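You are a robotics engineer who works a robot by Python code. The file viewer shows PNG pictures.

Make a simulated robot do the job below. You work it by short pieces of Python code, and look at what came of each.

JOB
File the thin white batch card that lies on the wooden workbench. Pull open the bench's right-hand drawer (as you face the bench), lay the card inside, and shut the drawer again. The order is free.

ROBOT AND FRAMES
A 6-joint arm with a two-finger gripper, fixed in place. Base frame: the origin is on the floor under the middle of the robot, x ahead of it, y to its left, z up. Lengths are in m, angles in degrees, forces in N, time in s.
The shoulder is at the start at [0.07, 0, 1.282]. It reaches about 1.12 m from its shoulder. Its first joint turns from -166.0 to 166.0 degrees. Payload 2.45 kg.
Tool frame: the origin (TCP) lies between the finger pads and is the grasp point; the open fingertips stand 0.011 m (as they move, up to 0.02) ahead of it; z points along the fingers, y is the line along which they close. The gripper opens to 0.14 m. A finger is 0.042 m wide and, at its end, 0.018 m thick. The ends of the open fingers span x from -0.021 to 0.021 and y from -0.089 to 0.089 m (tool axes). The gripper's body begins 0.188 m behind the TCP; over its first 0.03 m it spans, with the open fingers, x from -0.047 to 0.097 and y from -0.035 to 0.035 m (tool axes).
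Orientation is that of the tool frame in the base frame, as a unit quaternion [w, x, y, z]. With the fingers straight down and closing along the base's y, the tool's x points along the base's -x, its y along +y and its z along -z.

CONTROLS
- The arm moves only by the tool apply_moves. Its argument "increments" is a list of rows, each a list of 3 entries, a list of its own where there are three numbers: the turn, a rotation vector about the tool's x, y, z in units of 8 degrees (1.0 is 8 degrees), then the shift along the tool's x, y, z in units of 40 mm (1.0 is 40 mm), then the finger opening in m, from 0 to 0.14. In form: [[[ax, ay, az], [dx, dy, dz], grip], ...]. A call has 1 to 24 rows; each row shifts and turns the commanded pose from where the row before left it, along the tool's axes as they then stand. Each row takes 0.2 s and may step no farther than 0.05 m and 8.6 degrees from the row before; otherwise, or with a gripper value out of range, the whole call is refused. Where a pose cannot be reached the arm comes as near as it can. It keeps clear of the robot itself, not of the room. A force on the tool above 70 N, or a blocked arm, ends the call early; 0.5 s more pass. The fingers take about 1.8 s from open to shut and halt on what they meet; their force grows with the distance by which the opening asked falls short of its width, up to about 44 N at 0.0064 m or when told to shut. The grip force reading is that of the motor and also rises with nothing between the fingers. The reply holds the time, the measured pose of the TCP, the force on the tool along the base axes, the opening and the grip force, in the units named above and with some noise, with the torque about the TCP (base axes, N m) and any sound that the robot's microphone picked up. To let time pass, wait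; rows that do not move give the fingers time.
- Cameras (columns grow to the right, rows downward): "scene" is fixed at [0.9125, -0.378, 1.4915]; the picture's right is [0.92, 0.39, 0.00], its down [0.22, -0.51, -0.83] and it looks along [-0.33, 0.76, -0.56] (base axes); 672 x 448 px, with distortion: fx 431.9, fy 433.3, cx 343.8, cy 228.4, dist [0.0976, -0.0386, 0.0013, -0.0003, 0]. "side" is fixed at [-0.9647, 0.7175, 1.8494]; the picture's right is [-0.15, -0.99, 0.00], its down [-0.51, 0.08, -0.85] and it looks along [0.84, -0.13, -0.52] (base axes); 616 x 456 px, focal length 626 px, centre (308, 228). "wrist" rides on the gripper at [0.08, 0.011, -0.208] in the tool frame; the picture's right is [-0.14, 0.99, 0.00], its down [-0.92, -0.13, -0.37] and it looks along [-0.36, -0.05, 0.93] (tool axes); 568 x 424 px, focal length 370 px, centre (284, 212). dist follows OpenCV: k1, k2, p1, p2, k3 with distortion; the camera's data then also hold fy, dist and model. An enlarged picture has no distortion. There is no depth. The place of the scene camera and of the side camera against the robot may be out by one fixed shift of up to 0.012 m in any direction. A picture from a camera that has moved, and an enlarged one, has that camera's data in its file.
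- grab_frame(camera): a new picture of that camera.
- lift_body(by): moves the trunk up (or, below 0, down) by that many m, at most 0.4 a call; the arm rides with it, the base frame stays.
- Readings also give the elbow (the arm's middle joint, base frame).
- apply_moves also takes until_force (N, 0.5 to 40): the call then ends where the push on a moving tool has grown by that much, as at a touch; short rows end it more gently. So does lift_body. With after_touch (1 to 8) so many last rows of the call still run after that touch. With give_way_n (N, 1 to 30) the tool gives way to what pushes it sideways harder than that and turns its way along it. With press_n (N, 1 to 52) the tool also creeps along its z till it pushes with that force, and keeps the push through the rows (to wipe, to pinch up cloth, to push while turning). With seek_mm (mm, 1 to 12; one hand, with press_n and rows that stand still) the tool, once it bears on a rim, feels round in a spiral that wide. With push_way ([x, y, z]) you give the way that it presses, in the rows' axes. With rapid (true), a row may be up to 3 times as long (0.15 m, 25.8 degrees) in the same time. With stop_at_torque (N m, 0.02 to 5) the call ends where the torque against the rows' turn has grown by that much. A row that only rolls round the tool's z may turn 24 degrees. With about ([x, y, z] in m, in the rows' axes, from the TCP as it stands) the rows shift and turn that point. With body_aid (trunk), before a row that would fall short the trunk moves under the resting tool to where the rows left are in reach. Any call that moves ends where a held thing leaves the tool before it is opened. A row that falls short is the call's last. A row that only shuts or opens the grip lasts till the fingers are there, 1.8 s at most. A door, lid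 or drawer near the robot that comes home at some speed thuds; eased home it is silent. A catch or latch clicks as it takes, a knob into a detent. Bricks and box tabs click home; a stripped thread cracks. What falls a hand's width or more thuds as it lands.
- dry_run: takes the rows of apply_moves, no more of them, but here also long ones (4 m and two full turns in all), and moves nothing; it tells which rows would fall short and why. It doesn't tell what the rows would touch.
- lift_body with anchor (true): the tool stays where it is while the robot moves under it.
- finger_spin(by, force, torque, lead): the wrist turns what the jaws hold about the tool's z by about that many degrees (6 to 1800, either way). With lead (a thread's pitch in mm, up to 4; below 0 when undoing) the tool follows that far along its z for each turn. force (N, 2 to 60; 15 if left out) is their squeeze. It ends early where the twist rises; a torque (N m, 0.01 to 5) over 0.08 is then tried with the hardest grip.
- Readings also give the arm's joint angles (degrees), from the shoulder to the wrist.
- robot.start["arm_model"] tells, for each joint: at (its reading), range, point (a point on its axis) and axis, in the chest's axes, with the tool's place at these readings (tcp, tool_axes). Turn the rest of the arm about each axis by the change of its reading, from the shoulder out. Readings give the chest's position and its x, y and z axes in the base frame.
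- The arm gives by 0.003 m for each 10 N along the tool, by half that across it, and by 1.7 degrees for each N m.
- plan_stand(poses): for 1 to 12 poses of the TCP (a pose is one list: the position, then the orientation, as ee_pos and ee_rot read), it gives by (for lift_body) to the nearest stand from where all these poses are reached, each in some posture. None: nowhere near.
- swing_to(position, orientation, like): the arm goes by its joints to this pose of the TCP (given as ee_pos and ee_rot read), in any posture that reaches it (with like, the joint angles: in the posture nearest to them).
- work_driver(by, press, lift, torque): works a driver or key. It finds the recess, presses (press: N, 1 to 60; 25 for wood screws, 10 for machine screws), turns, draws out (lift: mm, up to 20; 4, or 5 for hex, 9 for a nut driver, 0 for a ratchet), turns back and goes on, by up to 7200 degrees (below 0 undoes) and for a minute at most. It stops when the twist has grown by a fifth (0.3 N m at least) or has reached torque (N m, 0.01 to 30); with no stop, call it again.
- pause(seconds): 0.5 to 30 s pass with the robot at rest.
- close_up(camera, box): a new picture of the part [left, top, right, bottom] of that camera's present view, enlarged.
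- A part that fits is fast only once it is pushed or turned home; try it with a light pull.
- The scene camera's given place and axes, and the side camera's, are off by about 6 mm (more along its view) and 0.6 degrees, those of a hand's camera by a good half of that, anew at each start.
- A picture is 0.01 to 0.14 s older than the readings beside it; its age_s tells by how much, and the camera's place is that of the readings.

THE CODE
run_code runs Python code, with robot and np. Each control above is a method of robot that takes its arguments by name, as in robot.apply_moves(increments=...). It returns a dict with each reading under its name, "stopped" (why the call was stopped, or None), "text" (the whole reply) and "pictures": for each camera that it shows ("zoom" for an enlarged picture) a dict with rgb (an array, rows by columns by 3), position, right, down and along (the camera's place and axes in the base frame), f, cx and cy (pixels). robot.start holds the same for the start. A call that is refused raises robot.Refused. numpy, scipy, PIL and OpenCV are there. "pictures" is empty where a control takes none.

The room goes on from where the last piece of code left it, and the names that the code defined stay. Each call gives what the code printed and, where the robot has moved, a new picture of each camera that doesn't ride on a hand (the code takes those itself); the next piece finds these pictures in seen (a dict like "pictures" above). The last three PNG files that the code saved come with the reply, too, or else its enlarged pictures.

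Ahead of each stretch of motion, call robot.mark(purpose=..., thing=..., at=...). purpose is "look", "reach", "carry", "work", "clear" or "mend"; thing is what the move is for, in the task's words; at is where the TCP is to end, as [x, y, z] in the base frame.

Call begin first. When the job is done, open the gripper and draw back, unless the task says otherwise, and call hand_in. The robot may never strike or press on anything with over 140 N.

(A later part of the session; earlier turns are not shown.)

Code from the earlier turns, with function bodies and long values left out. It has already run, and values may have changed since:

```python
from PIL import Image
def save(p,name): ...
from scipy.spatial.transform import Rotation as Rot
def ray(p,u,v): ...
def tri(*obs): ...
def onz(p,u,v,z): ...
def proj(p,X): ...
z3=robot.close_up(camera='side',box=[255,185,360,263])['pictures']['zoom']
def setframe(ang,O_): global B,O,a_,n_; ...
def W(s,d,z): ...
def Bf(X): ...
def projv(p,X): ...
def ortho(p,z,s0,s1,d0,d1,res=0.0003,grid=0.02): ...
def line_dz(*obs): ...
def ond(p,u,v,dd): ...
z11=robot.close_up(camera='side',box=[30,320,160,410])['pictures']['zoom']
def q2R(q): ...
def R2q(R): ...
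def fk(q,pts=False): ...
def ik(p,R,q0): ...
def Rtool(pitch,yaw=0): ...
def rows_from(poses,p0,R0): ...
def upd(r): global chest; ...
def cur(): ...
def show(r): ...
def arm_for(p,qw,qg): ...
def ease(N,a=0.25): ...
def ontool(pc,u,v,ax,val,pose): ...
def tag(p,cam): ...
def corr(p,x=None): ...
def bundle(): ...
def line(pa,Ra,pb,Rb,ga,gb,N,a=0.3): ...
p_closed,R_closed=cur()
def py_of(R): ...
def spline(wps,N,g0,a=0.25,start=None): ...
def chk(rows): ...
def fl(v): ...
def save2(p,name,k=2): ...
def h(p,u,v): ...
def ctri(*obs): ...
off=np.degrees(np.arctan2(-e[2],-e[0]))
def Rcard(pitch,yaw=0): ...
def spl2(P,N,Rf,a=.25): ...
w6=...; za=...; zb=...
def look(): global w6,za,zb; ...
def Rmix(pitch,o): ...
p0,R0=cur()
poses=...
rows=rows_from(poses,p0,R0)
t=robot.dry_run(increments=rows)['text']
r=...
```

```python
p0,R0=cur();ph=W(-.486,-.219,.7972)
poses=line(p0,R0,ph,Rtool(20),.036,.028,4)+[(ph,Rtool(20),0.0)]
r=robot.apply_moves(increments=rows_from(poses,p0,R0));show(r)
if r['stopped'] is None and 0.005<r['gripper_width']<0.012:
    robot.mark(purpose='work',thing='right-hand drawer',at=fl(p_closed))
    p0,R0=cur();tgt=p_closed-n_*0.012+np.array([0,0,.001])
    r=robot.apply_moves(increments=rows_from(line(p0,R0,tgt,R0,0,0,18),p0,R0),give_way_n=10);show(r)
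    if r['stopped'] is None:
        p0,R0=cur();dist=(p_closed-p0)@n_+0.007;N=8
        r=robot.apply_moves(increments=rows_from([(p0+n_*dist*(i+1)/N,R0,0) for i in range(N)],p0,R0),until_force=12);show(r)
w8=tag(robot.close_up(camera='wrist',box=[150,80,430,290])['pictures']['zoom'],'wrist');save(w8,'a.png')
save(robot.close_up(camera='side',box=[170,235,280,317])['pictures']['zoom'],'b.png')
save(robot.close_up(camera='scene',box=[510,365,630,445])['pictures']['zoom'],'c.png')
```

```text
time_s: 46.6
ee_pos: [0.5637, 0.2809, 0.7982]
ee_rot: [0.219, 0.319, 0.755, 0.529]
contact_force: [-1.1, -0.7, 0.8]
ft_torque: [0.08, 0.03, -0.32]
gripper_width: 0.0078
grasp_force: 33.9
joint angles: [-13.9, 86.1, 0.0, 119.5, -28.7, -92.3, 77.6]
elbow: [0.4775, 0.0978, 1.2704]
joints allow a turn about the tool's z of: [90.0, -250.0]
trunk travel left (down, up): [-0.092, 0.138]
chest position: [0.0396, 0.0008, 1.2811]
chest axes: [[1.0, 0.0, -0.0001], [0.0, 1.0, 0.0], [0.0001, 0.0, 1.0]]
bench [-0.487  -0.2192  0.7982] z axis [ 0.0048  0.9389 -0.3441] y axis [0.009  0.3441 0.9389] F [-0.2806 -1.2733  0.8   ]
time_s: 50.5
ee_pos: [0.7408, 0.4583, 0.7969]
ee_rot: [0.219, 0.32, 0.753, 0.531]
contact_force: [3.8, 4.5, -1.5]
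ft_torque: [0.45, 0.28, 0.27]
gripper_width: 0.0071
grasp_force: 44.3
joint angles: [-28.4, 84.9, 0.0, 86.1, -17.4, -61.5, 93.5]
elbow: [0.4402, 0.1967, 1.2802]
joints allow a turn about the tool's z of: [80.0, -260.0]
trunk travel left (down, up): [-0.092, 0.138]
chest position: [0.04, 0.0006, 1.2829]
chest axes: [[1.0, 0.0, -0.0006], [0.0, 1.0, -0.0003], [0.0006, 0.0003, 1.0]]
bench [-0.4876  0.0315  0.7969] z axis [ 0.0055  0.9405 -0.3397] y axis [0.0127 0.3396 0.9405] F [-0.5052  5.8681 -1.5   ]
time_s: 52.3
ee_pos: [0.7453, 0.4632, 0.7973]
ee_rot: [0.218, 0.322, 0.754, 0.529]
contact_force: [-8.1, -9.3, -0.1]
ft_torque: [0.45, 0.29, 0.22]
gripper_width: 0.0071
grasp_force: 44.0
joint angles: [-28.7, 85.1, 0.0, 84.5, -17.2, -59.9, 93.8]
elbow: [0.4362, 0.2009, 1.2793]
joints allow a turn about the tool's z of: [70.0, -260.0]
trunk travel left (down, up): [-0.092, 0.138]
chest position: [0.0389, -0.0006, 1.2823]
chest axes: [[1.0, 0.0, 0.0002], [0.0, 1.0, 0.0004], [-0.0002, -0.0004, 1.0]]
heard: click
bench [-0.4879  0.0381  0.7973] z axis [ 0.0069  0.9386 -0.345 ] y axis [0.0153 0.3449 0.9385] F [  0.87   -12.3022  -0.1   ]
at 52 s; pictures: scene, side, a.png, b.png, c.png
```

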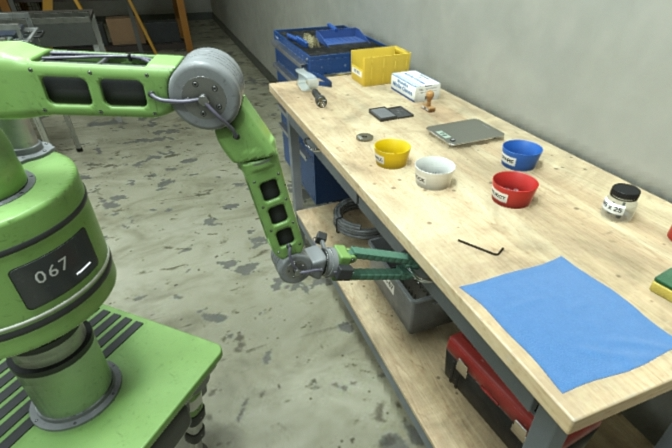

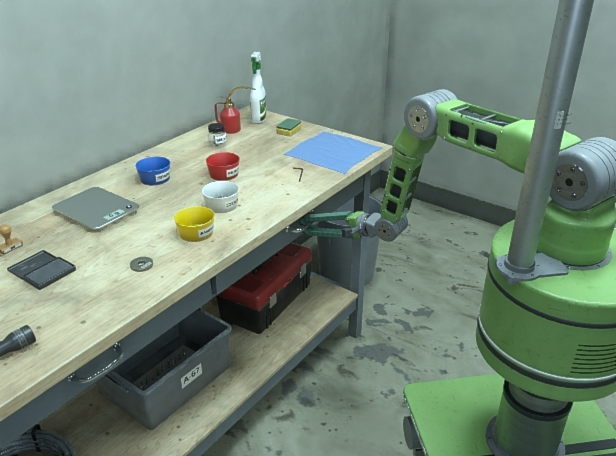

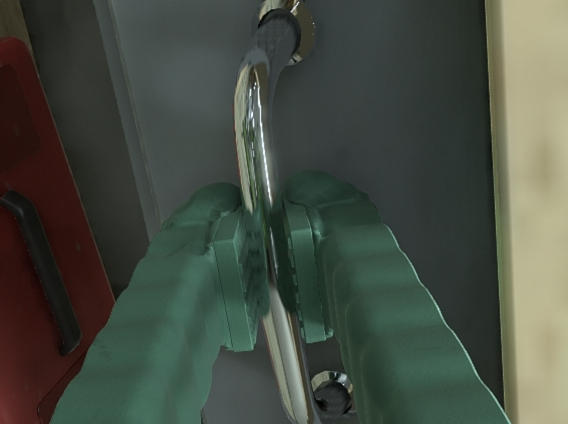

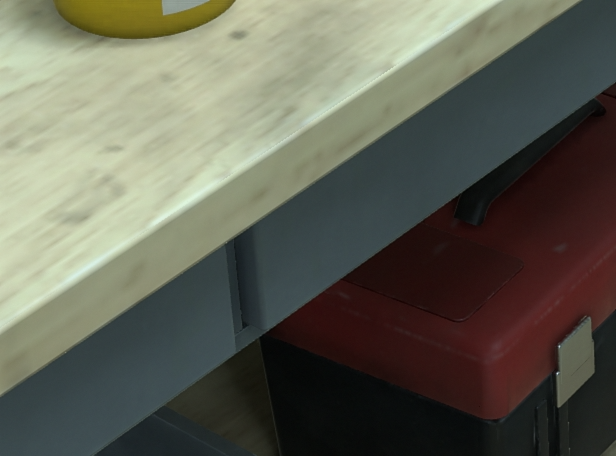

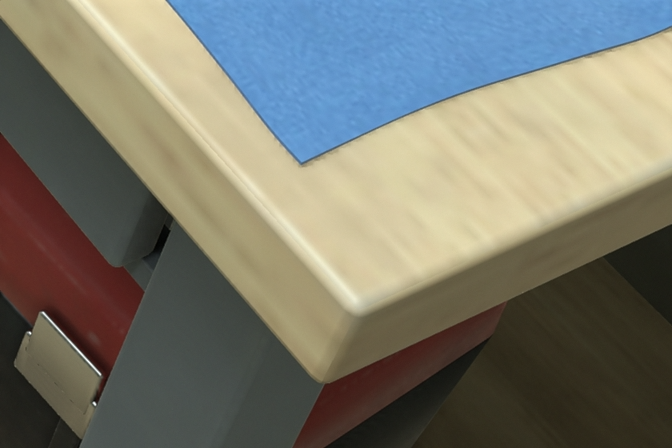

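```python
p0,R0=cur();pa=p0-n_*0.004;pe=p0+B@np.array([0,-0.15,0.04])
robot.mark(purpose='clear',thing="right-hand drawer's handle",at=fl(pe))
ret=line(pa,R0,pe,R0,.034,.034,8)
ret=[(p,R,.034 if Bf(p)[1]>-0.03 else .08) for p,R,g in ret]
r=robot.apply_moves(increments=rows_from([(pa,R0,0.0),(pa,R0,.034)]+ret,p0,R0));show(r)
zz=robot.close_up(camera='side',box=[255,185,360,263])['pictures']['zoom']
Image.fromarray(np.hstack([z3['rgb'],zz['rgb']]).astype(np.uint8)).save('a.png')
zz=robot.close_up(camera='side',box=[30,320,160,410])['pictures']['zoom']
Image.fromarray(np.hstack([z11['rgb'],zz['rgb']]).astype(np.uint8)).save('b.png')
```

```text
time_s: 55.3
ee_pos: [0.643, 0.359, 0.8368]
ee_rot: [0.22, 0.314, 0.757, 0.529]
contact_force: [0.3, -0.5, 0.7]
ft_torque: [-0.01, 0.0, 0.01]
gripper_width: 0.0802
grasp_force: 0.1
joint angles: [-22.4, 77.7, 0.0, 112.2, -21.5, -79.1, 86.1]
elbow: [0.4516, 0.158, 1.3358]
joints allow a turn about the tool's z of: [80.0, -250.0]
trunk travel left (down, up): [-0.092, 0.138]
chest position: [0.0392, -0.0002, 1.2822]
chest axes: [[1.0, 0.0, 0.0], [0.0, 1.0, 0.0001], [0.0, -0.0001, 1.0]]
bench [-0.4863 -0.1079  0.8368] z axis [ 0.0002  0.9392 -0.3434] y axis [-0.0009  0.3434  0.9392] F [ 0.5659 -0.1404  0.7   ]
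at 55 s; pictures: scene, side, a.png, b.png
```

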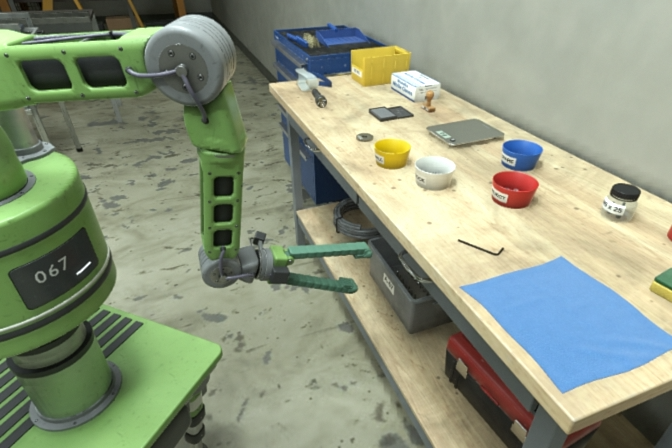

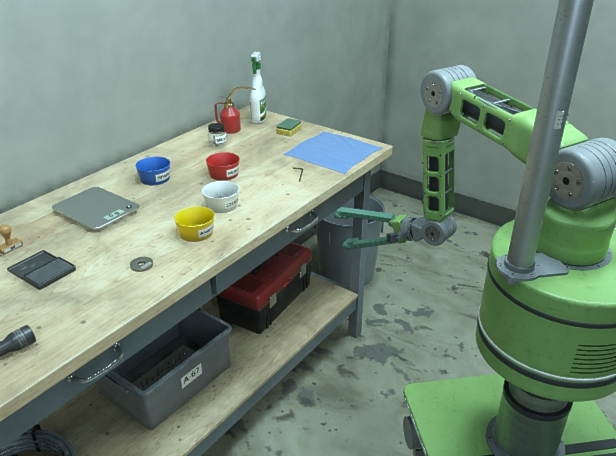

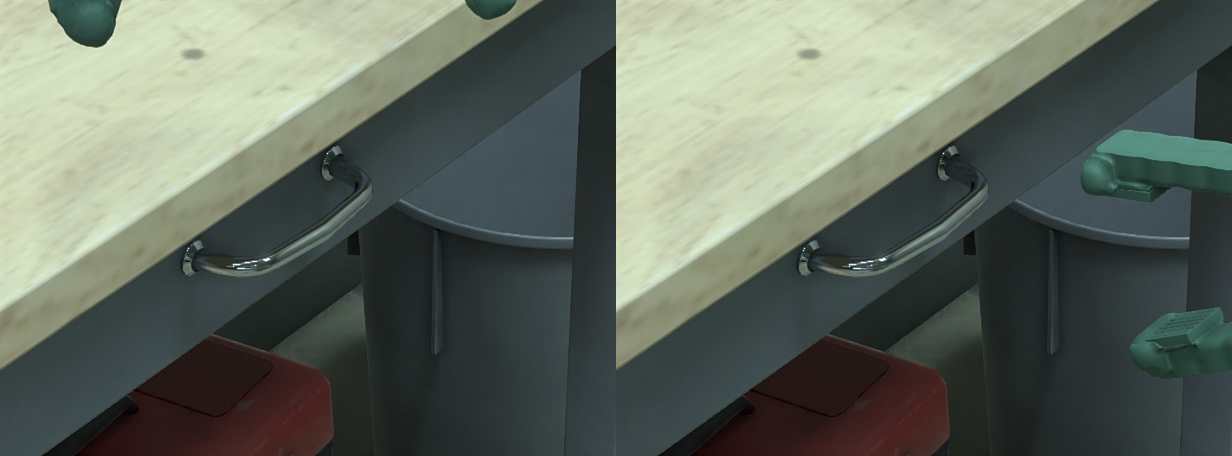

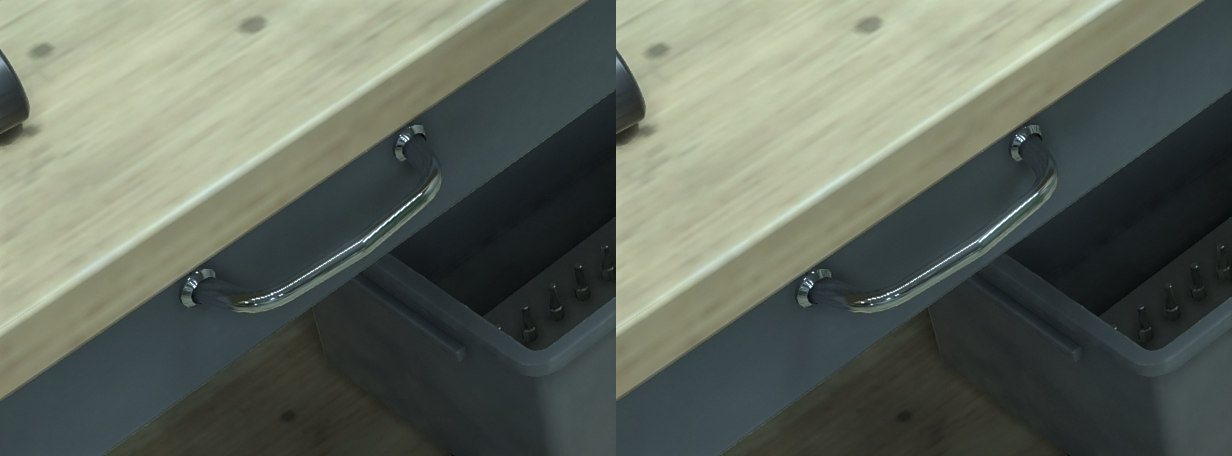

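Request:
hand_in()

```text
Handed in.
```

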